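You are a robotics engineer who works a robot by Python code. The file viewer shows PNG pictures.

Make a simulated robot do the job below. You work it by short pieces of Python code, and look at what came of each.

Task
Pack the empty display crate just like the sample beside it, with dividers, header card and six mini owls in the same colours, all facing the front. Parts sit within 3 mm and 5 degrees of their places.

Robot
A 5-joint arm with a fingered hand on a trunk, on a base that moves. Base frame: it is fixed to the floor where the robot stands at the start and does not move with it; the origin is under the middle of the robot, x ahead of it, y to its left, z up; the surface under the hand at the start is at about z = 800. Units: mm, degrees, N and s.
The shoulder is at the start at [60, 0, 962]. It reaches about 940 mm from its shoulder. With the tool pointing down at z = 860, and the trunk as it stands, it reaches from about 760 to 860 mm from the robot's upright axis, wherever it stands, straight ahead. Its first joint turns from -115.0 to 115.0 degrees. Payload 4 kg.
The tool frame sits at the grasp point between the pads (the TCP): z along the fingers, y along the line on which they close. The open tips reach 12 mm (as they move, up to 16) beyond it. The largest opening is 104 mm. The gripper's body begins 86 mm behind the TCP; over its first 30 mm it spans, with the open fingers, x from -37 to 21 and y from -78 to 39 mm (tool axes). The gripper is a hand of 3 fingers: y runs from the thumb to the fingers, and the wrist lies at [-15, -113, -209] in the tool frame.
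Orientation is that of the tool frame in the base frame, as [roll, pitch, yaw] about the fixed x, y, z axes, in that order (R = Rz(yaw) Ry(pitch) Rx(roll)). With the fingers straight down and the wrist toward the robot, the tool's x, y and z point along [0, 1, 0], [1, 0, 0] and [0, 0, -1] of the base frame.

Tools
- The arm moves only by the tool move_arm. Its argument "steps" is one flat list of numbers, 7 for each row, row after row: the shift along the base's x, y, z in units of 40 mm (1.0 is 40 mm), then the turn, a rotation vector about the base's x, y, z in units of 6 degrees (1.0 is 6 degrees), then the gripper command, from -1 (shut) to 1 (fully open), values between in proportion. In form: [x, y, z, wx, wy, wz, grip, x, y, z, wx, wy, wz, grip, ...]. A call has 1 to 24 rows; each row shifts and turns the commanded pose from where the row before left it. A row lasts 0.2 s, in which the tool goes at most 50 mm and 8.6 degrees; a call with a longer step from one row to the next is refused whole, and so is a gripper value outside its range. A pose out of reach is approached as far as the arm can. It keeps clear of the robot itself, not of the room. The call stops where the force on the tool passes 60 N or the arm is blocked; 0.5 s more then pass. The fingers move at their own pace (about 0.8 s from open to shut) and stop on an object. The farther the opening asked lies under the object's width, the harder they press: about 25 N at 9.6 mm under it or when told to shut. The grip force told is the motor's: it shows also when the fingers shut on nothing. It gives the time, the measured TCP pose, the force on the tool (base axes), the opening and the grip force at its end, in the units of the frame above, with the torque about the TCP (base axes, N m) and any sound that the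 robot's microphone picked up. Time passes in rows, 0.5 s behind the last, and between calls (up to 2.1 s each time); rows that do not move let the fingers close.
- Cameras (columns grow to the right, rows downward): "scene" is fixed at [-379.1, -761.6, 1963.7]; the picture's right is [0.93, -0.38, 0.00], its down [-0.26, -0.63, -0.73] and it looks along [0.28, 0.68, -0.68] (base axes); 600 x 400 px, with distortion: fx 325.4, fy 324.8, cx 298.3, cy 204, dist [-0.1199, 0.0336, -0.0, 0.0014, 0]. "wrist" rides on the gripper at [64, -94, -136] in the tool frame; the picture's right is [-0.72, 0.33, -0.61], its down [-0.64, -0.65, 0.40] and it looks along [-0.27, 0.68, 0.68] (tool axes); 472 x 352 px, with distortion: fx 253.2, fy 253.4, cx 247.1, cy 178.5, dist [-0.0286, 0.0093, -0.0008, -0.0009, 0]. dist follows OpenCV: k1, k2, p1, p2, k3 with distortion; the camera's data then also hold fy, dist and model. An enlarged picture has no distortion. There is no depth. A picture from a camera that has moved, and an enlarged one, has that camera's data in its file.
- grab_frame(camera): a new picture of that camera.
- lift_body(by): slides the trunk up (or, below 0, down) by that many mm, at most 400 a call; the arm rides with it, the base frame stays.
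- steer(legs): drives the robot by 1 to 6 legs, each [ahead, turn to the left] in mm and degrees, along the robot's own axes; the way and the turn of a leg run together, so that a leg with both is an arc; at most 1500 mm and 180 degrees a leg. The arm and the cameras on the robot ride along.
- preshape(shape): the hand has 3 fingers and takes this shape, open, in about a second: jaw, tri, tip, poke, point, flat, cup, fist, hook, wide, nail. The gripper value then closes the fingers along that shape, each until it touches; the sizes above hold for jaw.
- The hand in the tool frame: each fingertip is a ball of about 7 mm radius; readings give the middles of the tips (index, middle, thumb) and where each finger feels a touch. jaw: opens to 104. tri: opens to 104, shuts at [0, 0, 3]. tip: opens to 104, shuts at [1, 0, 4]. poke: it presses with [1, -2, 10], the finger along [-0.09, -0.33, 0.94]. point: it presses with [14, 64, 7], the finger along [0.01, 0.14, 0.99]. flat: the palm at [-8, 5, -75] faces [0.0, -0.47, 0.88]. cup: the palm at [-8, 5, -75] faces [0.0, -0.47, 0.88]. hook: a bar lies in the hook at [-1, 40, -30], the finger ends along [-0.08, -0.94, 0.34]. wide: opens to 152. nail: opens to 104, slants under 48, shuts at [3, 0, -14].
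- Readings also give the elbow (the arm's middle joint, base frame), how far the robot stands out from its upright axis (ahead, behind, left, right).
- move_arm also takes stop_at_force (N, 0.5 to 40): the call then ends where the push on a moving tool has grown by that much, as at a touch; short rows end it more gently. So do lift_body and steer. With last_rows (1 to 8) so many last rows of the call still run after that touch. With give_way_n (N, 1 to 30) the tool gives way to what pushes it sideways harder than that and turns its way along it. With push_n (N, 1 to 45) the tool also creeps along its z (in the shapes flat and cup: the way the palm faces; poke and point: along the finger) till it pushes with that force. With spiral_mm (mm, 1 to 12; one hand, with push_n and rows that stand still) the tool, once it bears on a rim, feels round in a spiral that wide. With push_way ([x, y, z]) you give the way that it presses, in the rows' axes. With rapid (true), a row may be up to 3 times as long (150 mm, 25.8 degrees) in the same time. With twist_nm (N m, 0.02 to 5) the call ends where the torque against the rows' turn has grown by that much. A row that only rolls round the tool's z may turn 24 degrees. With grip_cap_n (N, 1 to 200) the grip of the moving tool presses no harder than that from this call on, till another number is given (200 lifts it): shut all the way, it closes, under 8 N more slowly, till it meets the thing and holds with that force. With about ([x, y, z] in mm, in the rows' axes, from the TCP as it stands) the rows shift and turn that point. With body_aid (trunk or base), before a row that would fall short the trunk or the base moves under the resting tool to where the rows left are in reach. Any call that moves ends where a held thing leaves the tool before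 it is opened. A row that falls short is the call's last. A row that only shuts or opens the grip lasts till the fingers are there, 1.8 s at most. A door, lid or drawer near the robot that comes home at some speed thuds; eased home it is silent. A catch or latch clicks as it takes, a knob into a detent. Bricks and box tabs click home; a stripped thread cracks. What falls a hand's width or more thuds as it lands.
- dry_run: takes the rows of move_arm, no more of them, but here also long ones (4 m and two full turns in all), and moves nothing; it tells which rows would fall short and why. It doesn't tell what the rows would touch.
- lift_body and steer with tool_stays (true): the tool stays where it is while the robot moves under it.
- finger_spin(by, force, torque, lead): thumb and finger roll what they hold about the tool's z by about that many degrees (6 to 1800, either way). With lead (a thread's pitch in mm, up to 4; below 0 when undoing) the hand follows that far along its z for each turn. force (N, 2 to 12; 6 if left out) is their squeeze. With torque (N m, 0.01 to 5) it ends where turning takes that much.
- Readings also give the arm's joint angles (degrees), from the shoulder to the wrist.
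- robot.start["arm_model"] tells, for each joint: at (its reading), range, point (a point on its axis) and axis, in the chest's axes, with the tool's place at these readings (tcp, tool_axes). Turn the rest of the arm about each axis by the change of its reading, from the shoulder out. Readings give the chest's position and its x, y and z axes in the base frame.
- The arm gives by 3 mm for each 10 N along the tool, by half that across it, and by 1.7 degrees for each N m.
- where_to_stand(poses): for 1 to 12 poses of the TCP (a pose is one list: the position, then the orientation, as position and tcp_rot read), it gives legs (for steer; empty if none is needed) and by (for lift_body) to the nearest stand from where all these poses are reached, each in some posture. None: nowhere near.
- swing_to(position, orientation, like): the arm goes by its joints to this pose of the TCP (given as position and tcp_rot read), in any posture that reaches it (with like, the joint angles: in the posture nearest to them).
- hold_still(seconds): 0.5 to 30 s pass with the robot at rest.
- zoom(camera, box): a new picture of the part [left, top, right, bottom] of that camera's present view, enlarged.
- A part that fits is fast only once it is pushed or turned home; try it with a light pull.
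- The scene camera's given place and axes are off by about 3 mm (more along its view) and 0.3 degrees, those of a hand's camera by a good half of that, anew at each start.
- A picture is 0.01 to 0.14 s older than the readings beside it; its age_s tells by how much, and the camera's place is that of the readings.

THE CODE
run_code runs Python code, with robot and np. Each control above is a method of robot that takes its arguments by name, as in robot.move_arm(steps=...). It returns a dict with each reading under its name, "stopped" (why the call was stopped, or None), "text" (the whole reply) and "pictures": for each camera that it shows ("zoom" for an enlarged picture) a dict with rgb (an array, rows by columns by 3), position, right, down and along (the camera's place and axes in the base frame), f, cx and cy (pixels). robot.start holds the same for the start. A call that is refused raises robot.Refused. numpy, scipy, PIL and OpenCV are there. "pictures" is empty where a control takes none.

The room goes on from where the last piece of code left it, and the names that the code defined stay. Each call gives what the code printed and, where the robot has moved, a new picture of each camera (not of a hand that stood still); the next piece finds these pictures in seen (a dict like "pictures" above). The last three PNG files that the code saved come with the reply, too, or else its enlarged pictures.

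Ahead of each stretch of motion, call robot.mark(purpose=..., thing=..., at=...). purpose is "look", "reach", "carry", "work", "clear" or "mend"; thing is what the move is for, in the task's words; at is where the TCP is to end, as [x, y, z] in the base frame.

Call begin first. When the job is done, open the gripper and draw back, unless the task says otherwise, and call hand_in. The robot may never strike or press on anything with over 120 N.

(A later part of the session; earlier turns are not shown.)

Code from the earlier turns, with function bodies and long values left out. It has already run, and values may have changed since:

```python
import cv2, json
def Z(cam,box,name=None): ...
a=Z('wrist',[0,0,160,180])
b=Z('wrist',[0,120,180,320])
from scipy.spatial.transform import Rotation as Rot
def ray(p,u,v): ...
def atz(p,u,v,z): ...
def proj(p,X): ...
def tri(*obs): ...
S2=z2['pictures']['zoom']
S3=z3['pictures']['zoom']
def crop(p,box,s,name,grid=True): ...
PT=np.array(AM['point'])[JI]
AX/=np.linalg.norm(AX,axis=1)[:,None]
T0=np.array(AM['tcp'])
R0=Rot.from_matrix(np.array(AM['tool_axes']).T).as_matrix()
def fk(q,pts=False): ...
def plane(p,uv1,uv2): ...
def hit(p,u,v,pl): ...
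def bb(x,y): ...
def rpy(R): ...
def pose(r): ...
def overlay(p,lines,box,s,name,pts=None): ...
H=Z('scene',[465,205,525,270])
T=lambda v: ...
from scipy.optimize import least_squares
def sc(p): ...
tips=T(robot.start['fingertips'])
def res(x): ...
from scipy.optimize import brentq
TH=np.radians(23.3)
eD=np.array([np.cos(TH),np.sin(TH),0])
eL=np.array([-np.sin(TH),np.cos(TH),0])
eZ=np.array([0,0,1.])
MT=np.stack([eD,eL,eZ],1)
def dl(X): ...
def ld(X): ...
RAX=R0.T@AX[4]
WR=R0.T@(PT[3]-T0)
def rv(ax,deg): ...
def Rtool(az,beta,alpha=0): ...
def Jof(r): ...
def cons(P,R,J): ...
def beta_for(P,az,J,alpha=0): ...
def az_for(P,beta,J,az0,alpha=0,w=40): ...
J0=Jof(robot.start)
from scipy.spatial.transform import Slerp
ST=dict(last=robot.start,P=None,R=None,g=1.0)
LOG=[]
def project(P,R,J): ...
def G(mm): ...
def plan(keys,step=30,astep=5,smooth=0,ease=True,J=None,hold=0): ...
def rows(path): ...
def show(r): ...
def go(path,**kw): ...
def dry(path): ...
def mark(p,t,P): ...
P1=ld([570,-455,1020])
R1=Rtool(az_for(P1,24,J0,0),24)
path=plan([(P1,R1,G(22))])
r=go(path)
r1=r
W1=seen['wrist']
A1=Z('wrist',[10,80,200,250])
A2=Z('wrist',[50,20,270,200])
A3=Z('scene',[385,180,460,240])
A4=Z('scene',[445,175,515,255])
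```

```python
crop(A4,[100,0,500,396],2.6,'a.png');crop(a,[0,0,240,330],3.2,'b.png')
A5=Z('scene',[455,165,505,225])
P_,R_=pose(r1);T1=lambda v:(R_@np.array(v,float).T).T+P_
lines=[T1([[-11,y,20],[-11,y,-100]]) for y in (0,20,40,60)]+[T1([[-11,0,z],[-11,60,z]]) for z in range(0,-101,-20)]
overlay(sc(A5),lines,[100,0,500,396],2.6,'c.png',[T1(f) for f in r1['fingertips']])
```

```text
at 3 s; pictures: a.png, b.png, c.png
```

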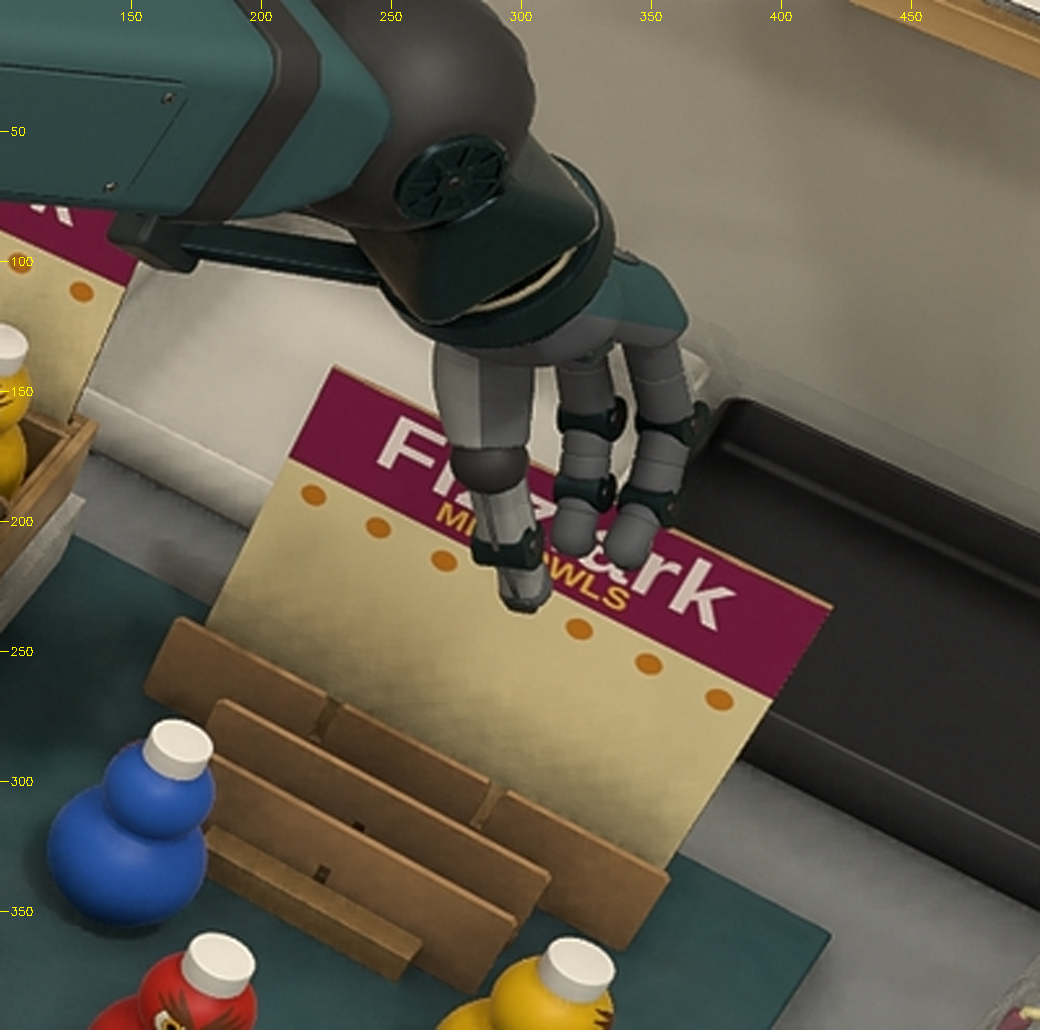

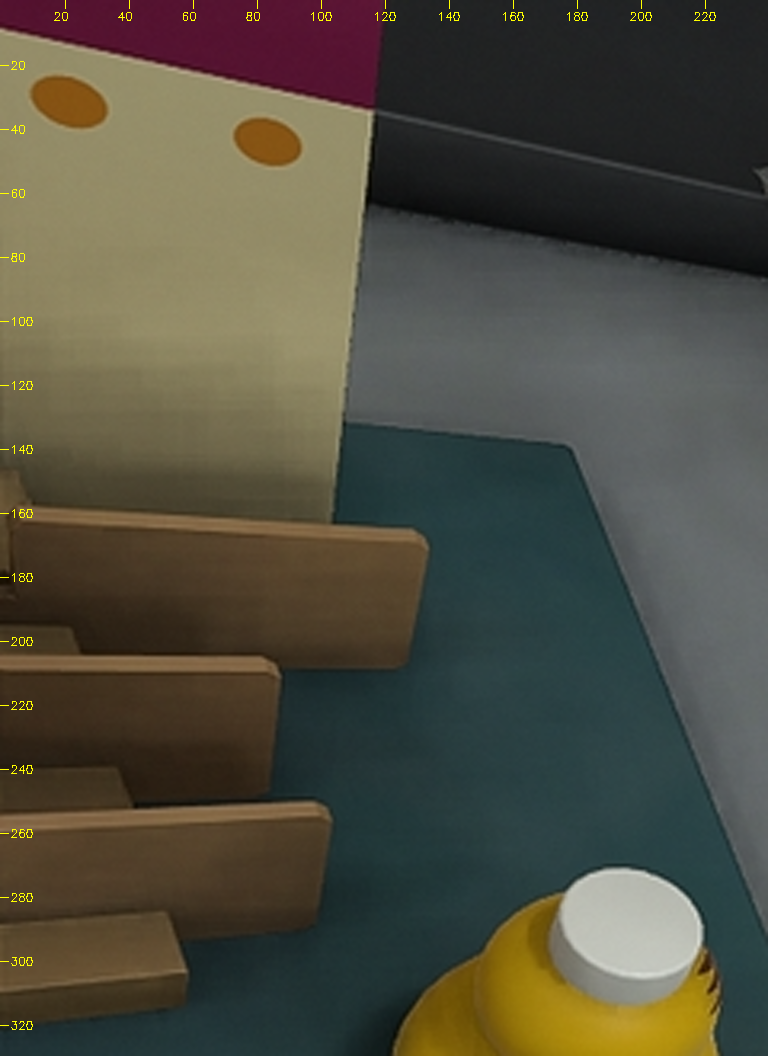

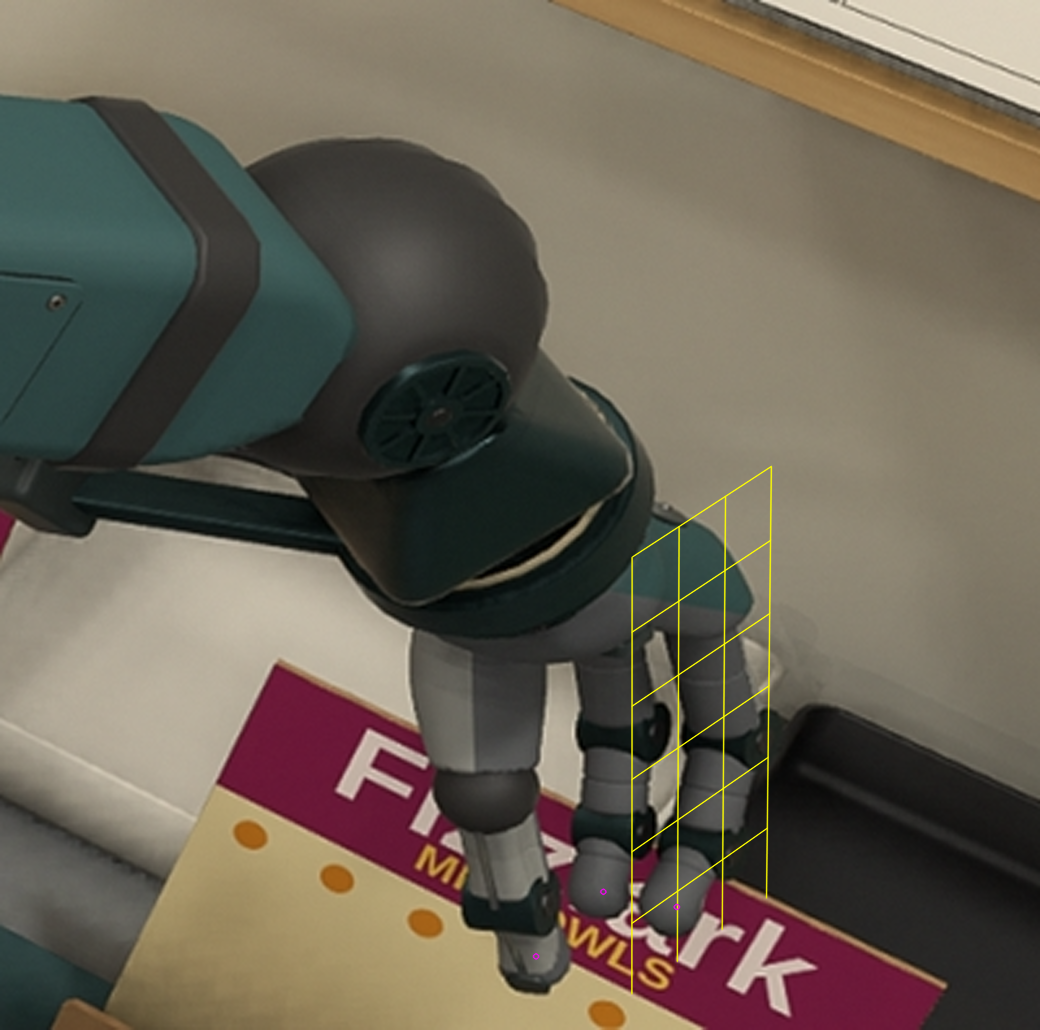

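```python
def uv(X,Y,s,l=0,t=0): return ((X+.5)/s-.5+l,(Y+.5)/s-.5+t)
def dots(p,mina=15):
    im=p['rgb'].astype(float);R,Gc,B=im[...,0],im[...,1],im[...,2]
    m=((B<0.33*R)&(Gc>0.5*R)&(Gc<0.75*R)&(R>120)).astype(np.uint8)
    n,lab,stt,cen=cv2.connectedComponentsWithStats(m)
    return [(round(float(cen[i][0]),2),round(float(cen[i][1]),2),int(stt[i,4])) for i in range(1,n) if stt[i,4]>mina]
for p in (A2,a,A4): print(dots(p))
```

```text
[(167.11, 109.31, 198), (203.9, 151.46, 160), (236.61, 188.93, 135), (265.44, 222.0, 115), (291.37, 251.69, 95), (314.75, 278.49, 76), (335.65, 302.69, 68)]
[(21.28, 31.5, 250), (83.15, 43.82, 205)]
[(60.6, 79.19, 43), (83.61, 89.91, 46), (107.2, 100.84, 44), (130.92, 111.85, 48), (80.29, 138.81, 21), (74.38, 145.57, 21), (19.97, 158.07, 90), (101.2, 174.78, 241), (12.09, 177.57, 226), (220.14, 189.94, 51), (245.0, 202.5, 52), (270.3, 215.33, 54), (322.35, 241.47, 60), (349.0, 255.0, 55), (376.25, 268.61, 61), (285.94, 388.39, 186)]
at 3 s; pictures: none, as the robot has not moved
```

```python
OBS=[]  # (picture, view id, point name, u, v, sigma)
def ob(p,vid,name,u,v,s=1.0): OBS.append((p,vid,name,u,v,s))
for i,d in enumerate(dots(A2)): ob(A2,'w1','dot%d'%i,d[0],d[1],.4)
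for i,d in zip((5,6),dots(a)): ob(a,'w0','dot%d'%i,d[0],d[1],.4)
for i,d in zip((0,1,2,4,5,6),[(220.14,189.94),(245,202.5),(270.3,215.33),(322.35,241.47),(349,255),(376.25,268.61)]): ob(A4,'s','dot%d'%i,*d,.4)
ob(A1,'w1','matBR',*uv(941,545,2.3));ob(a,'w0','matBR',*uv(571,446,3.2));ob(A4,'s','matBR',*uv(831,935,2.6,100))
ob(A1,'w1','barBR',*uv(546,707,2.3));ob(a,'w0','barBR',*uv(167,912,3.2));ob(A4,'s','barBR',*uv(421,940,2.6,100))
ob(A1,'w1','barFR',*uv(520,755,2.3));ob(a,'w0','barFR',*uv(187,972,3.2))
ob(A1,'w1','barBL',*uv(234,518,2.3));ob(A4,'s','barBL',*uv(214,828,2.6,100))
ob(A1,'w1','capB',*uv(116,679,2.3),1.5);ob(A4,'s','capB',*uv(180,740,2.6,100))
ob(a,'w0','capY',*uv(631,923,3.2));ob(A4,'s','capY',*uv(580,961,2.6,100));ob(W1,'w1','capY',162.5,295,1)
ob(b,'w0','capG',257,191,1.5);ob(S3,'s','capG',313,273)
ob(b,'w0','capR',20,249,2);ob(S3,'s','capR',212,205)
ob(A2,'w1','cardTL',*uv(518,76,2.3));ob(A4,'s','cardTL',*uv(332,369,2.6,100))
ob(A2,'w1','cardTR',*uv(957,700,2.3));ob(A4,'s','cardTR',*uv(831,609,2.6,100))
ob(A2,'w1','bandR',*uv(825,722,2.3));ob(A4,'s','bandR',*uv(772,699,2.6,100));ob(a,'w0','bandR',*uv(373,110,3.2))
ob(A2,'w1','bandL',*uv(364,174,2.3));ob(A4,'s','bandL',*uv(289,457,2.6,100))
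ob(A1,'w1','longTR',*uv(862,607,2.3),1.5);ob(a,'w0','longTR',*uv(425,540,3.2),1.5);ob(A4,'s','longTR',*uv(668,878,2.6,100),1.5)
ob(A1,'w1','midTR',*uv(742,638,2.3),1.5);ob(a,'w0','midTR',*uv(276,667,3.2),1.5);ob(A4,'s','midTR',*uv(549,877,2.6,100),1.5)
ob(A1,'w1','frTR',*uv(686,743,2.3),1.5);ob(a,'w0','frTR',*uv(327,812,3.2),1.5);ob(A4,'s','frTR',*uv(516,922,2.6,100),1.5)
ob(A1,'w1','longTL',*uv(272,90,2.3),1.5);ob(A4,'s','longTL',*uv(180,619,2.6,100),1.5)
ob(A1,'w1','midTL',*uv(311,307,2.3),1.5);ob(A4,'s','midTL',*uv(222,701,2.6,100),1.5)
TIPOBS=[(H,'s','w0',tips[1],363.7,320.8,1.5),(H,'s','w0',tips[2],160.4,275,3),
        (A5,'s','w1',T1(r1['fingertips'][0]),*uv(599,888,2.6,100),1.2),(A5,'s','w1',T1(r1['fingertips'][1]),*uv(670,906,2.6,100),1.2)]
VIEWS={'w0':robot.start,'w1':r1}
CAL=dict(s=np.zeros(6),w=np.zeros(6),v={})
def cam(p,vid,C=None):
    C=C or CAL;q=dict(p);B=np.stack([p['right'],p['down'],p['along']],1);o=np.array(p['position'],float)
    if vid=='s':
        x=C['s'];B=Rot.from_rotvec(x[:3]*1e-3).as_matrix()@B;o=o+x[3:]
    else:
        x=C['w'];o=o+B@x[3:];B=B@Rot.from_rotvec(x[:3]*1e-3).as_matrix()
        if vid in C['v']:
            x=C['v'][vid];Rn=Rot.from_rotvec(x[:3]*1e-3).as_matrix();c=np.array(VIEWS[vid]['position']);B=Rn@B;o=c+Rn@(o-c)+x[3:]
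    q['right'],q['down'],q['along']=B.T;q['position']=o;return q
PTS={}
def BA(extra=None,verbose=True):
    names=sorted({o[2] for o in OBS});names=[n for n in names if len({o[1] for o in OBS if o[2]==n})>1]
    vids=sorted({o[1] for o in OBS}-{'s'})
    X0=[tri(*[(cam(o[0],o[1]),o[3],o[4]) for o in OBS if o[2]==n])[0] for n in names]
    x0=np.r_[CAL['s'],CAL['w'],np.zeros(6*len(vids)),np.ravel(X0)]
    def un(x):
        C=dict(s=x[:6],w=x[6:12],v={v:x[12+6*i:18+6*i] for i,v in enumerate(vids)})
        return C,dict(zip(names,x[12+6*len(vids):].reshape(-1,3)))
    def f(x,det=False):
        C,Pn=un(x);r=[];cache={}
        for p,vid,n,u,v,s in OBS:
            if n not in Pn: continue
            if id(p) not in cache: cache[id(p)]=cam(p,vid,C)
            e=(proj(cache[id(p)],Pn[n])[0]-[u,v])/s;r+=list(e)
            if det and np.abs(e).max()>2: print('  big',n,vid,e)
        for p,vid,wv,X,u,v,s in TIPOBS:
            Xc=X+(C['v'][wv][3:] if wv in C['v'] else 0)
            e=(proj(cam(p,vid,C),Xc)[0]-[u,v])/s;r+=list(e)
            if det and np.abs(e).max()>2: print('  big tip',wv,e)
        r+=list(C['s'][:3]/4)+list(C['s'][3:]/3)+list(C['w'][:3]/2.5)+list(C['w'][3:]/1.5)
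        for v in vids: r+=list(C['v'][v][:3]/2)+list(C['v'][v][3:]/.5)
        if extra: r+=list(extra(C,Pn))
        return np.array(r)
    s=least_squares(f,x0,loss='soft_l1',f_scale=2);C,Pn=un(s.x);CAL.update(C);PTS.update(Pn);f(s.x,True)
    print('cost',round(s.cost,1),'n',len(s.fun));print('scene',C['s'],'wrist',C['w'])
    if verbose:
        for v in vids: print(v,C['v'][v])
        for n in names: print(n,dl(Pn[n]))
BA()
```

```text
cost 6.2 n 142
scene [ 6.3 -1.9 -1.2  1.1  0.   1.8] wrist [ 0.6  0.7 -0.1 -0.5 -0.7  0.6]
w0 [ 0.2 -0.9 -0.6  0.1 -0.  -0. ]
w1 [-1.2  0.1  0.4 -0.1  0.  -0. ]
bandL [ 683.8 -348.9  916.4]
bandR [ 680.3 -526.   917.8]
barBL [ 582.2 -396.7  824. ]
barBR [ 581.  -475.7  826.1]
barFR [ 568.  -475.4  827.9]
capB [ 534.1 -380.4  898.8]
capG [ 436.  -534.1  897.8]
capR [ 448.3 -434.4  898.1]
capY [ 531.7 -522.3  898.8]
cardTL [ 687.7 -348.6  960.6]
cardTR [ 682.5 -526.3  962.8]
dot0 [ 682.6 -362.5  906.7]
dot1 [ 682.3 -387.5  906.8]
dot2 [ 681.7 -412.5  907. ]
dot4 [ 681.1 -462.3  907.1]
dot5 [ 680.7 -487.2  907.2]
dot6 [ 680.4 -512.1  907.2]
frTR [ 583.1 -498.   853.7]
longTL [ 646.8 -344.9  852. ]
longTR [ 643.  -529.7  853.4]
matBR [ 706.  -582.4  811.9]
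midTL [ 615.9 -375.2  852.2]
midTR [ 613.7 -498.5  853.1]
at 3 s; pictures: none, as the robot has not moved
```

```python
C1=Z('scene',[385,218,442,268])
crop(C1,[60,20,540,380],2.3,'a.png')
C2=Z('scene',[365,185,415,232])
crop(C2,[100,0,500,396],2.6,'b.png')
print(C1['f'],C2['f'])
cs=cam(S2,'s')
for zz in (848,852,856):
  print(zz,[dl(atz(cs,*bb(*q),zz)) for q in [(76,303),(339,56),(930,397),(671,664)]])
print([dl(atz(cs,*bb(*q),812)) for q in [(54,383),(645,764)]])
cA=cam(A1,'w1');cB=cam(A2,'w1')
print('card bottom',dl(atz(cB,*uv(106,331,2.3),812)),dl(atz(cB,*uv(583,761,2.3),812)))
print('long bottom',dl(atz(cA,*uv(179,145,2.3),812)),dl(atz(cA,*uv(775,619,2.3),812)))
print('mid bottom',dl(atz(cA,*uv(217,343,2.3),812)),dl(atz(cA,*uv(645,650,2.3),812)))
print('front bottom',dl(atz(cA,*uv(107,451,2.3),812)),dl(atz(cA,*uv(585,748,2.3),812)))
```

```text
2488.0 2695.8
848 [array([ 341.9, -139.2,  848. ]), array([ 487.5, -140.4,  848. ]), array([ 485.7, -338.1,  848. ]), array([ 343.8, -332.3,  848. ])]
852 [array([ 338.4, -140.7,  852. ]), array([ 483.4, -141.9,  852. ]), array([ 481.7, -338.9,  852. ]), array([ 340.2, -333.1,  852. ])]
856 [array([ 334.8, -142.2,  856. ]), array([ 479.4, -143.4,  856. ]), array([ 477.6, -339.7,  856. ]), array([ 336.7, -333.9,  856. ])]
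[array([ 341.6, -139.3,  812. ]), array([ 338.5, -337.5,  812. ])]
card bottom [ 679.8 -348.8  812. ] [ 677.8 -527.7  812. ]
long bottom [ 644.7 -344.5  812. ] [ 642.9 -532.8  812. ]
mid bottom [ 614.4 -374.7  812. ] [ 611.8 -499.3  812. ]
front bottom [ 584.  -374.4  812. ] [ 581.3 -498.5  812. ]
at 3 s; pictures: a.png, b.png
```

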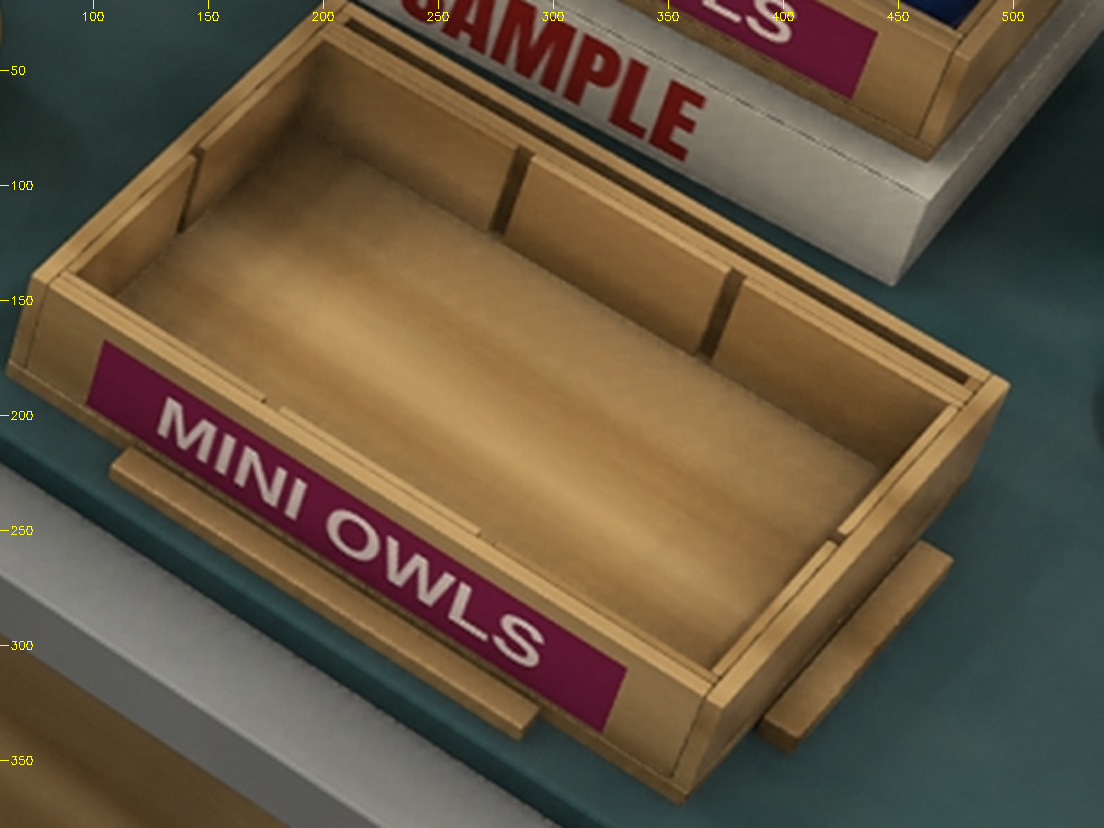

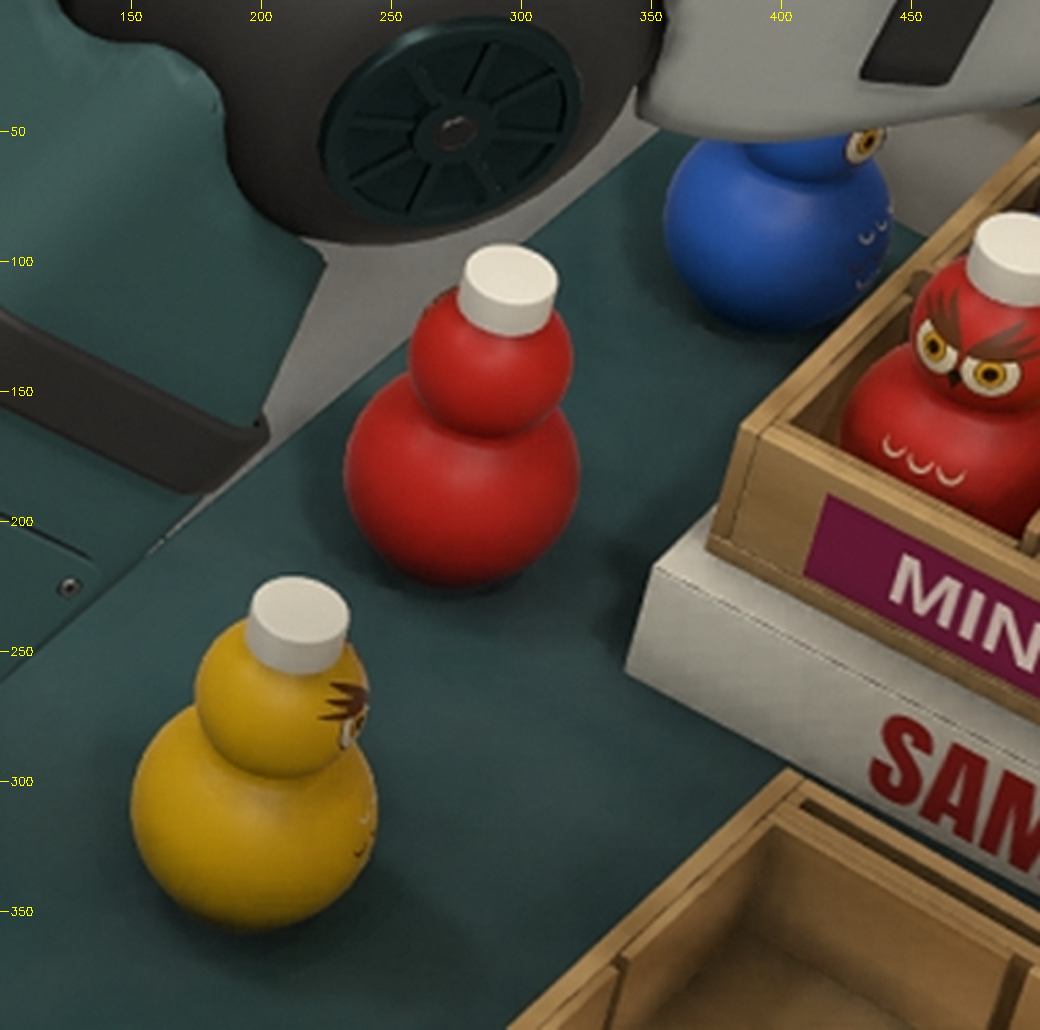

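```python
cc=cam(C1,'s')
pts=dict(oFL=(32,275),oFR=(722,708),oBR=(1010,384),oBL=(348,1),iFL=(77,274),iFR=(711,679),iBR=(950,407),iBL=(325,40),s1a=(515,150),s1b=(531,158),s2a=(726,274),s2b=(743,283),cLf=(345,22),cLb=(352,16),cRf=(962,386),cRb=(969,379),la=(194,156),lb=(203,151),ra=(830,543),rb=(840,534),f1a=(265,400),f1b=(282,408),f2a=(480,533),f2b=(497,543))
for n,q in pts.items(): print(n,dl(atz(cc,*uv(*q,2.3,60,20),848)))
for q in [(7,371),(685,802)]: print(dl(atz(cc,*uv(*q,2.3,60,20),812)))
for q in [(488,231),(504,238),(696,354),(712,361),(179,232)]: print([dl(atz(cc,*uv(*q,2.3,60,20),z_)) for z_ in (816,820)])
c2=cam(C2,'s')
for n,q in dict(Y2=(300,610),R2=(511,276)).items(): print(n,dl(atz(c2,*uv(*q,2.6,100),898.5)))
print('B2',dl(atz(c2,*uv(778,222,2.6,100),835)),'check R2',dl(atz(c2,*uv(462,470,2.6,100),835)))
c3=cam(A3,'s')
for n,q in dict(FL=(396,238),FM=(564,320),FR=(739,406),BL=(481,157),BM=(648,231),BR=(821,313)).items(): print(n,[dl(atz(c3,*uv(*q,2.2,50),z_)) for z_ in (927,932)])
print('plinth',dl(atz(c3,*uv(138,515,2.2,50),812)),dl(atz(c3,*uv(694,813,2.2,50),812)),[dl(atz(c3,*uv(720,740,2.2,50),z_)) for z_ in (837,842)])
```

```text
oFL [ 342.4 -139.   848. ]
oFR [ 340.3 -336.4  848. ]
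oBR [ 485.7 -338.   848. ]
oBL [ 487.8 -144.9  848. ]
iFL [ 350.9 -147.2  848. ]
iFR [ 346.4 -330.1  848. ]
iBR [ 467.8 -330.7  848. ]
iBL [ 470.4 -148.2  848. ]
s1a [ 470.1 -205.9  848. ]
s1b [ 470.4 -210.4  848. ]
s2a [ 469.1 -267.7  848. ]
s2b [ 469.4 -272.4  848. ]
cLf [ 480.2 -148.5  848. ]
cLb [ 483.5 -148.7  848. ]
cRf [ 476.5 -329.5  848. ]
cRb [ 479.9 -329.7  848. ]
la [ 408.4 -146.2  848. ]
lb [ 411.7 -146.9  848. ]
ra [ 405.7 -330.3  848. ]
rb [ 410.1 -330.7  848. ]
f1a [ 347.8 -205.1  848. ]
f1b [ 348.5 -209.6  848. ]
f2a [ 347.6 -266.5  848. ]
f2b [ 347.7 -271.2  848. ]
[ 340.9 -140.   812. ]
[ 339.5 -337.2  812. ]
[array([ 470.4, -206.1,  816. ]), array([ 466.5, -207.3,  820. ])]
[array([ 471.1, -210.5,  816. ]), array([ 467.2, -211.7,  820. ])]
[array([ 469.8, -267.9,  816. ]), array([ 466. , -268.9,  820. ])]
[array([ 470.6, -272.1,  816. ]), array([ 466.7, -273.1,  820. ])]
[array([ 411.7, -146.9,  816. ]), array([ 408. , -148.3,  820. ])]
Y2 [404.5 -58.  898.5]
R2 [531.2 -30.2 898.5]
B2 [664.4 -34.9 835. ] check R2 [533.9 -29.1 835. ]
FL [array([ 588.4, -120.2,  927. ]), array([ 582.5, -122.3,  932. ])]
FM [array([ 590.5, -182.1,  927. ]), array([ 584.5, -183.9,  932. ])]
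FR [array([ 592.3, -244.2,  927. ]), array([ 586.3, -245.7,  932. ])]
BL [array([ 647.9, -119.3,  927. ]), array([ 641.7, -121.4,  932. ])]
BM [array([ 652.4, -180.2,  927. ]), array([ 646.2, -182. ,  932. ])]
BR [array([ 654.4, -242.3,  927. ]), array([ 648.2, -243.8,  932. ])]
plinth [526.1 -83.9 812. ] [ 533.4 -293.8  812. ] [array([ 543.9, -290. ,  837. ]), array([ 538.7, -291.2,  842. ])]
at 3 s; pictures: none, as the robot has not moved
```

```python
CARDG=ld([685.6,-437.4,940])
CRATE=ld([408.7,-239.0,848]);SLOTC=ld([480.0,-239.1,848])
OWL={n:PTS[k].copy() for n,k in dict(B1='capB',R1='capR',Y1='capY',G='capG').items()}
OWL.update(Y2=ld([404.5,-58,898.5]),R2=ld([531.2,-30.2,898.5]),B2=ld([662,-36,898.5]))
TH=np.radians(22.45)
eD=np.array([np.cos(TH),np.sin(TH),0]); eL=np.array([-np.sin(TH),np.cos(TH),0]);MT=np.stack([eD,eL,eZ],1)
print(dl(CARDG),dl(CRATE),dl(SLOTC),{n:dl(v) for n,v in OWL.items()})
for n in ('longTL','longTR','midTL','midTR','frTR','cardTL','cardTR'): print(n,dl(PTS[n]))
J0=Jof(ST['last'])
bc=beta_for(SLOTC+[0,0,100],0,J0);azc=az_for(CARDG,bc+1,J0,0,alpha=-1.5);print(bc,azc)
Rg=Rtool(azc,bc+1,-1.5)
path=plan([(CARDG+ld([-25,0,66]),Rg,G(22)),(CARDG+ld([0,0,55]),Rg,G(22)),(CARDG+ld([0,0,20]),Rg,G(22)),(CARDG,Rg,G(22))],step=20,smooth=.6)
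print([dl(p[0]) for p in path]);dry(path)
mark('reach','header card',CARDG)
r=go(path)
```

```text
[ 692.  -427.2  940. ] [ 412.2 -232.9  848. ] [ 483.5 -232.   848. ] {'B1': array([ 539.7, -372.4,  898.8]), 'R1': array([ 454.7, -427.7,  898.1]), 'Y1': array([ 539.4, -514.4,  898.8]), 'G': array([ 443.9, -527.6,  897.8]), 'Y2': array([405.3, -52. , 898.5]), 'R2': array([531.6, -22.3, 898.5]), 'B2': array([662.5, -26.2, 898.5])}
longTL [ 651.8 -335.2  852. ]
longTR [ 650.8 -520.1  853.4]
midTL [ 621.4 -366.1  852.2]
midTR [ 621.  -489.4  853.1]
frTR [ 590.4 -489.3  853.7]
cardTL [ 692.8 -338.4  960.6]
cardTR [ 690.3 -516.1  962.8]
20.823967899994926 -4.791556323576829
[array([ 586.1, -444.5, 1018.5]), array([ 605. , -440.4, 1015.6]), array([ 623.9, -436.4, 1012.7]), array([ 642.8, -432.4, 1009.8]), array([ 661.6, -428.6, 1006.5]), array([ 679.8, -427.2, 1000.4]), array([ 691. , -427.2,  988.2]), array([ 692. , -427.2,  969.3]), array([ 692. , -427.2,  949.8]), array([ 692. , -427.2,  940. ])]
every row is in reach
fingertips at the last pose, as now bent (base frame): [[818.0, -121.0, 934.0], [825.0, -136.0, 940.0], [783.0, -138.0, 938.0]]
t 5.3 stop: None DLz [ 691.7 -425.6  940.3] az -4.9 beta 21.7 alpha -1.4 F [-0.5  0.9  0.1] Tq [-0.03, 0.0, 0.04] w 21.8 gf 0.2
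   err [-0.3  1.6  0.3] [ 0.1 -0.1 -0.1] tips [[6.1, 17.9, 4.0], [-11.5, 18.0, 3.5], [-0.3, -19.0, 2.9]] q [9.3, 46.5, 0.0, 53.8, 0.0, 38.9, -34.4]
   > joints allow a turn about the tool's z of: [0.0, 0.0]
at 5 s; pictures: scene, wrist
```

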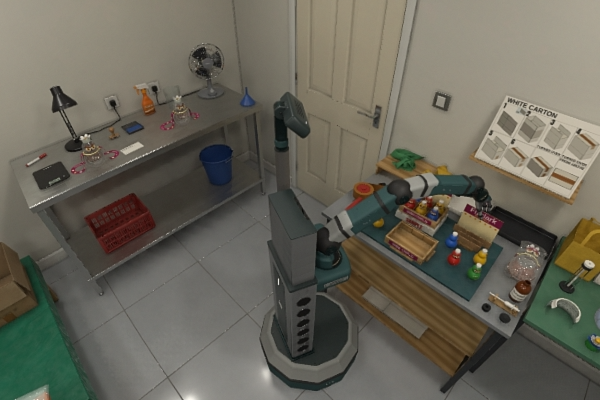

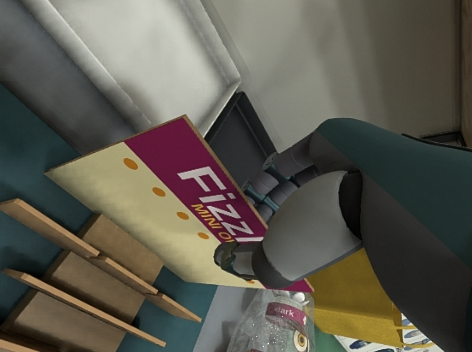

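```python
r2=r;VIEWS['w2']=r2
B1=Z('wrist',[30,100,260,300]);B2=Z('wrist',[0,185,210,352]);B3=Z('wrist',[215,235,330,310])
print(dots(B1))
crop(B1,[0,0,472,352],2.3,'a.png');crop(B2,[0,0,472,352],2.3,'b.png');crop(B3,[0,0,472,352],2,'c.png')
```

```text
[(212.86, 111.39, 289), (262.13, 160.08, 214), (303.67, 201.07, 172), (339.01, 235.84, 133), (422.14, 316.51, 37)]
at 5 s; pictures: a.png, b.png, c.png
```

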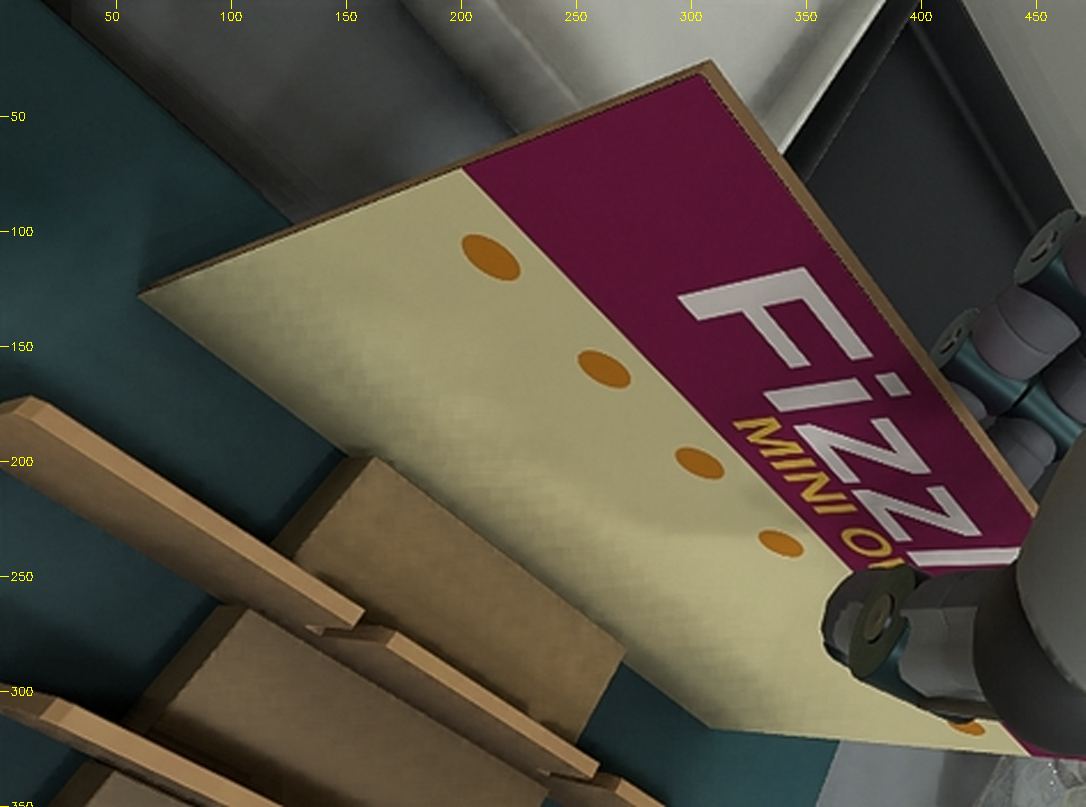

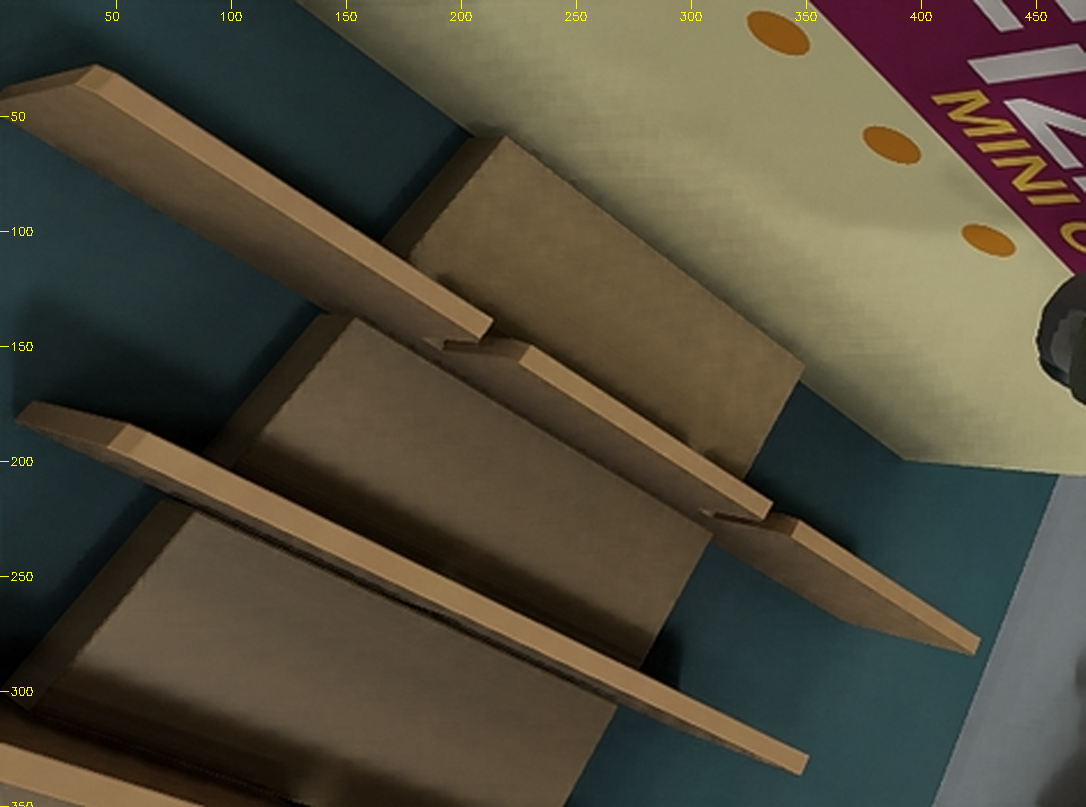

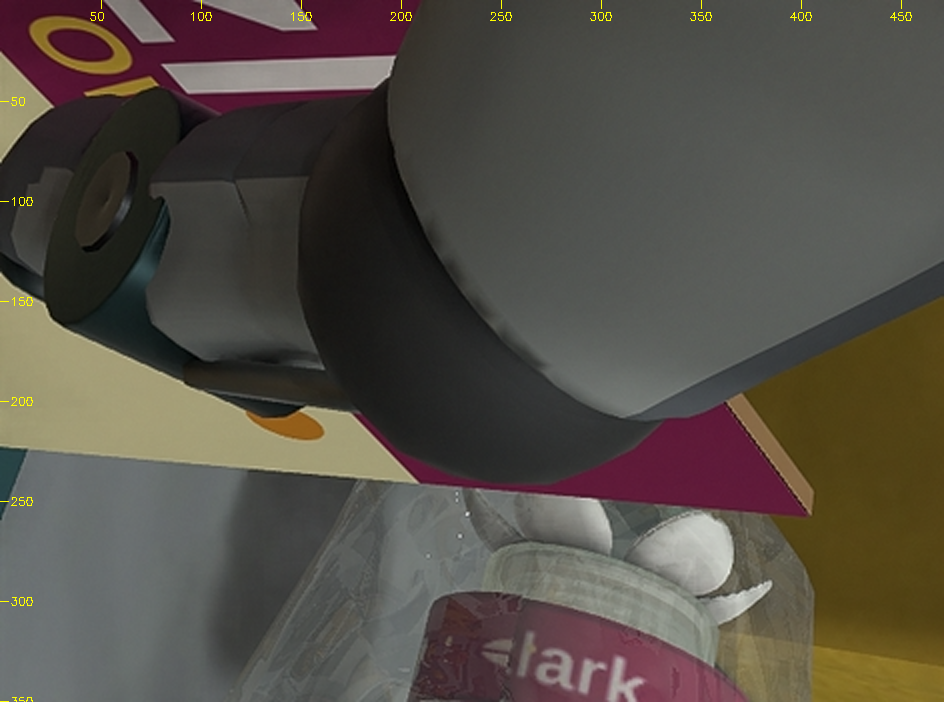

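```python
for i,d in enumerate(dots(B1)[:4]): ob(B1,'w2','dot%d'%i,d[0],d[1],.4)
ob(B1,'w2','cardTL',*uv(703,73,2.3));ob(B1,'w2','bandL',*uv(461,168,2.3));ob(B3,'w2','cardTR',*uv(809,516,2),2);ob(B3,'w2','bandR',*uv(419,483,2),2)
ob(B1,'w2','cardBL',*uv(139,296,2.3));ob(B1,'w2','cardBR',*uv(709,728,2.3));ob(A2,'w1','cardBL',*uv(106,331,2.3));ob(A2,'w1','cardBR',*uv(583,761,2.3))
ob(B2,'w2','bar4BL',*uv(504,137,2.3));ob(B2,'w2','bar4BR',*uv(805,367,2.3));ob(A1,'w1','bar4BL',*uv(505,219,2.3));ob(A1,'w1','bar4BR',*uv(728,422,2.3))
ob(B2,'w2','bar3BL',*uv(354,317,2.3));ob(B2,'w2','bar3BR',*uv(713,535,2.3));ob(A1,'w1','bar3BL',*uv(420,316,2.3));ob(A1,'w1','bar3BR',*uv(669,517,2.3))
BA()
cb=cam(B2,'w2');cb1=cam(B1,'w2')
for n,qs in dict(longL=[(95,88),(113,70)],n1=[(481,341),(494,320),(521,366),(533,346)],n2=[(765,518),(773,504),(793,537),(801,521)],longR=[(973,654),(980,638)],midL=[(120,453),(138,428)],midR=[(800,775),(808,757)]).items():
    print(n,[dl(atz(cb,*uv(*q,2.3),853)) for q in qs])
zt=PTS['cardTL'][2];print('card thick',dl(atz(cb1,*uv(703,73,2.3),zt)),dl(atz(cb1,*uv(711,60,2.3),zt)))
```

```text
cost 8.8 n 190
scene [ 6.9 -1.9 -1.7  1.  -0.   1.7] wrist [ 0.7  1.1  1.  -0.8 -0.7  0.7]
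w0 [ 0.5 -1.2 -0.6  0.2 -0.   0. ]
w1 [-0.8 -0.4 -0.1  0.  -0.1  0.3]
w2 [-0.3 -0.2  0.2 -0.2  0.1 -0.4]
bandL [ 689.  -338.8  916.9]
bandR [ 688.2 -516.   918.1]
bar3BL [ 648.4 -388.1  824.9]
bar3BR [ 648.  -467.4  826.8]
bar4BL [ 683.5 -388.1  824.6]
bar4BR [ 682.8 -467.1  827. ]
barBL [ 588.4 -388.   824.1]
barBR [ 588.4 -467.   826.2]
barFR [ 575.4 -467.   827.9]
capB [ 540.1 -372.4  899. ]
capG [ 444.2 -527.5  897.7]
capR [ 455.  -427.6  898.2]
capY [ 539.7 -514.4  898.9]
cardBL [ 684.1 -338.7  814.5]
cardBR [ 684.1 -515.6  814.3]
cardTL [ 690.1 -338.4  963.4]
cardTR [ 690.3 -516.2  963.1]
dot0 [ 688.2 -352.5  907. ]
dot1 [ 688.  -377.4  907.3]
dot2 [ 688.  -402.4  907.4]
dot3 [ 687.9 -427.2  907.6]
dot4 [ 688.1 -452.2  907.4]
dot5 [ 688.  -477.2  907.5]
dot6 [ 688.1 -502.   907.5]
frTR [ 590.7 -489.3  853.8]
longTL [ 652.3 -335.3  852.3]
longTR [ 651.1 -520.1  853.5]
matBR [ 714.8 -572.   812.1]
midTL [ 621.8 -366.1  852.4]
midTR [ 621.3 -489.4  853.2]
longL [array([ 649.9, -336. ,  853. ]), array([ 652.5, -335.8,  853. ])]
n1 [array([ 649.3, -394.4,  853. ]), array([ 652.5, -394.1,  853. ]), array([ 649.3, -401.9,  853. ]), array([ 652.5, -401.6,  853. ])]
n2 [array([ 649.8, -456.3,  853. ]), array([ 652.3, -456.5,  853. ]), array([ 649.7, -464. ,  853. ]), array([ 652.5, -463.9,  853. ])]
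longR [array([ 649.4, -520.6,  853. ]), array([ 652.6, -520.8,  853. ])]
midL [array([ 619.1, -366.6,  853. ]), array([ 622. , -366.2,  853. ])]
midR [array([ 619.1, -489.8,  853. ]), array([ 621.9, -489.8,  853. ])]
card thick [ 690.2 -338.5  963.4] [ 692.4 -338.3  963.4]
at 5 s; pictures: none, as the robot has not moved
```

```python
# card model in its own frame (a: to the left, h: up from the bottom, n: into the card), from the fit
o_=(PTS['cardBL']+PTS['cardBR'])/2;ea=PTS['dot0']-PTS['dot6'];ea/=np.linalg.norm(ea)
eh=(PTS['cardTL']+PTS['cardTR'])/2-o_;eh-=ea*(eh@ea);eh/=np.linalg.norm(eh);en=np.cross(ea,eh)
CARDM={n:np.array([0,(PTS[n]-o_)@ea,(PTS[n]-o_)@eh]) for n in PTS if n.startswith(('card','band','dot'))}
print(CARDM)
Pg=ST['P'].copy();Rg=ST['R']
r=go([(Pg,Rg,-1.0)],grip_cap_n=20)
mark('carry','header card',SLOTC+[0,0,94])
path=plan([(Pg+[0,0,25],Rg,-1),(Pg+ld([-5,0,100]),Rg,-1)],step=18)
r=go(path)
```

```text
{'bandL': array([  0. ,  88.1, 102.8]), 'bandR': array([  0. , -89.1, 103.5]), 'cardTL': array([  0. ,  88.3, 149.3]), 'cardTR': array([  0. , -89.5, 148.5]), 'dot0': array([ 0. , 74.4, 92.9]), 'dot1': array([ 0. , 49.5, 93.1]), 'dot2': array([ 0. , 24.5, 93.1]), 'dot4': array([  0. , -25.3,  93. ]), 'dot5': array([  0. , -50.3,  93. ]), 'dot6': array([  0. , -75.2,  92.9]), 'cardBL': array([ 0. , 88.5,  0.4]), 'cardBR': array([  0. , -88.5,  -0.4]), 'dot3': array([ 0. , -0.3, 93.3])}
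t 7.0 stop: None DLz [ 691.8 -425.4  940.7] az -4.9 beta 21.7 alpha -1.4 F [ 0.8 -0.5  0.1] Tq [-0.04, -0.05, -0.01] w 0.1 gf 20.2
   err [-0.2  1.8  0.7] [ 0.1 -0.1 -0.1] tips [[7.8, 2.9, 4.0], [-11.6, 5.4, 2.5], [0.0, -7.7, 2.2]] q [9.3, 46.4, 0.0, 53.8, 0.0, 38.9, -34.4]
   > mean force: [0.14, 0.14, 0.11]
   > touch: [[6.9, -1.1, 3.9], [-11.4, 1.1, 3.1], [-0.2, -3.2, 2.2]]
   > joints allow a turn about the tool's z of: [0.0, 0.0]
t 8.7 stop: None DLz [ 685.2 -426.9 1038.7] az -4.9 beta 21.8 alpha -1.4 F [-0.5 -0.1  0.8] Tq [0.0, -0.02, 0.0] w 0.1 gf 20.6
   err [-1.8  0.3 -1.3] [ 0.1 -0.2 -0. ] tips [[5.7, 3.2, 4.1], [-10.2, 6.5, 3.3], [0.0, -7.7, 2.2]] q [9.6, 47.1, 0.0, 36.5, 0.0, 55.5, -34.6]
   > touch: [[5.4, -0.8, 3.8], [-11.5, 1.4, 3.3], [-0.1, -2.5, 3.5]]
   > joints allow a turn about the tool's z of: [0.0, 0.0]
at 9 s; pictures: scene, wrist
```

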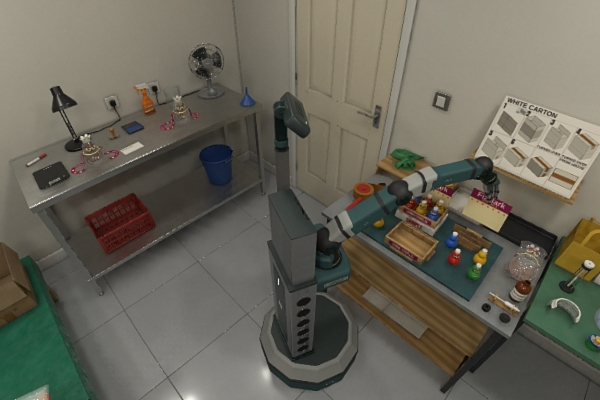

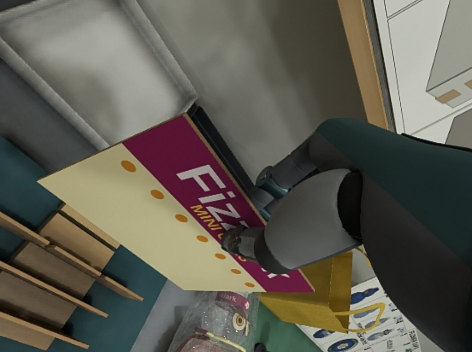

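```python
r3=r;VIEWS['w3']=r3
D1=Z('wrist',[25,100,330,305])
print(dots(D1,8))
crop(D1,[0,0,472,352],2.3,'a.png')
D2=Z('scene',[455,175,520,240]);print(dots(D2,8))
crop(D2,[100,0,500,396],2.6,'b.png')
```

```text
[(162.5, 118.65, 250), (206.4, 161.63, 191), (243.55, 197.95, 144), (275.27, 229.02, 112), (302.74, 255.93, 94), (326.81, 279.46, 74), (347.92, 300.14, 59)]
[(16.12, 124.26, 72), (45.41, 137.85, 73), (197.66, 146.38, 98), (271.89, 154.78, 9), (230.31, 161.65, 96), (263.44, 177.38, 101), (13.16, 189.16, 217), (297.27, 193.17, 102), (8.62, 215.99, 362), (331.79, 209.41, 106), (366.85, 225.7, 106), (402.71, 242.54, 112)]
at 9 s; pictures: a.png, b.png
```

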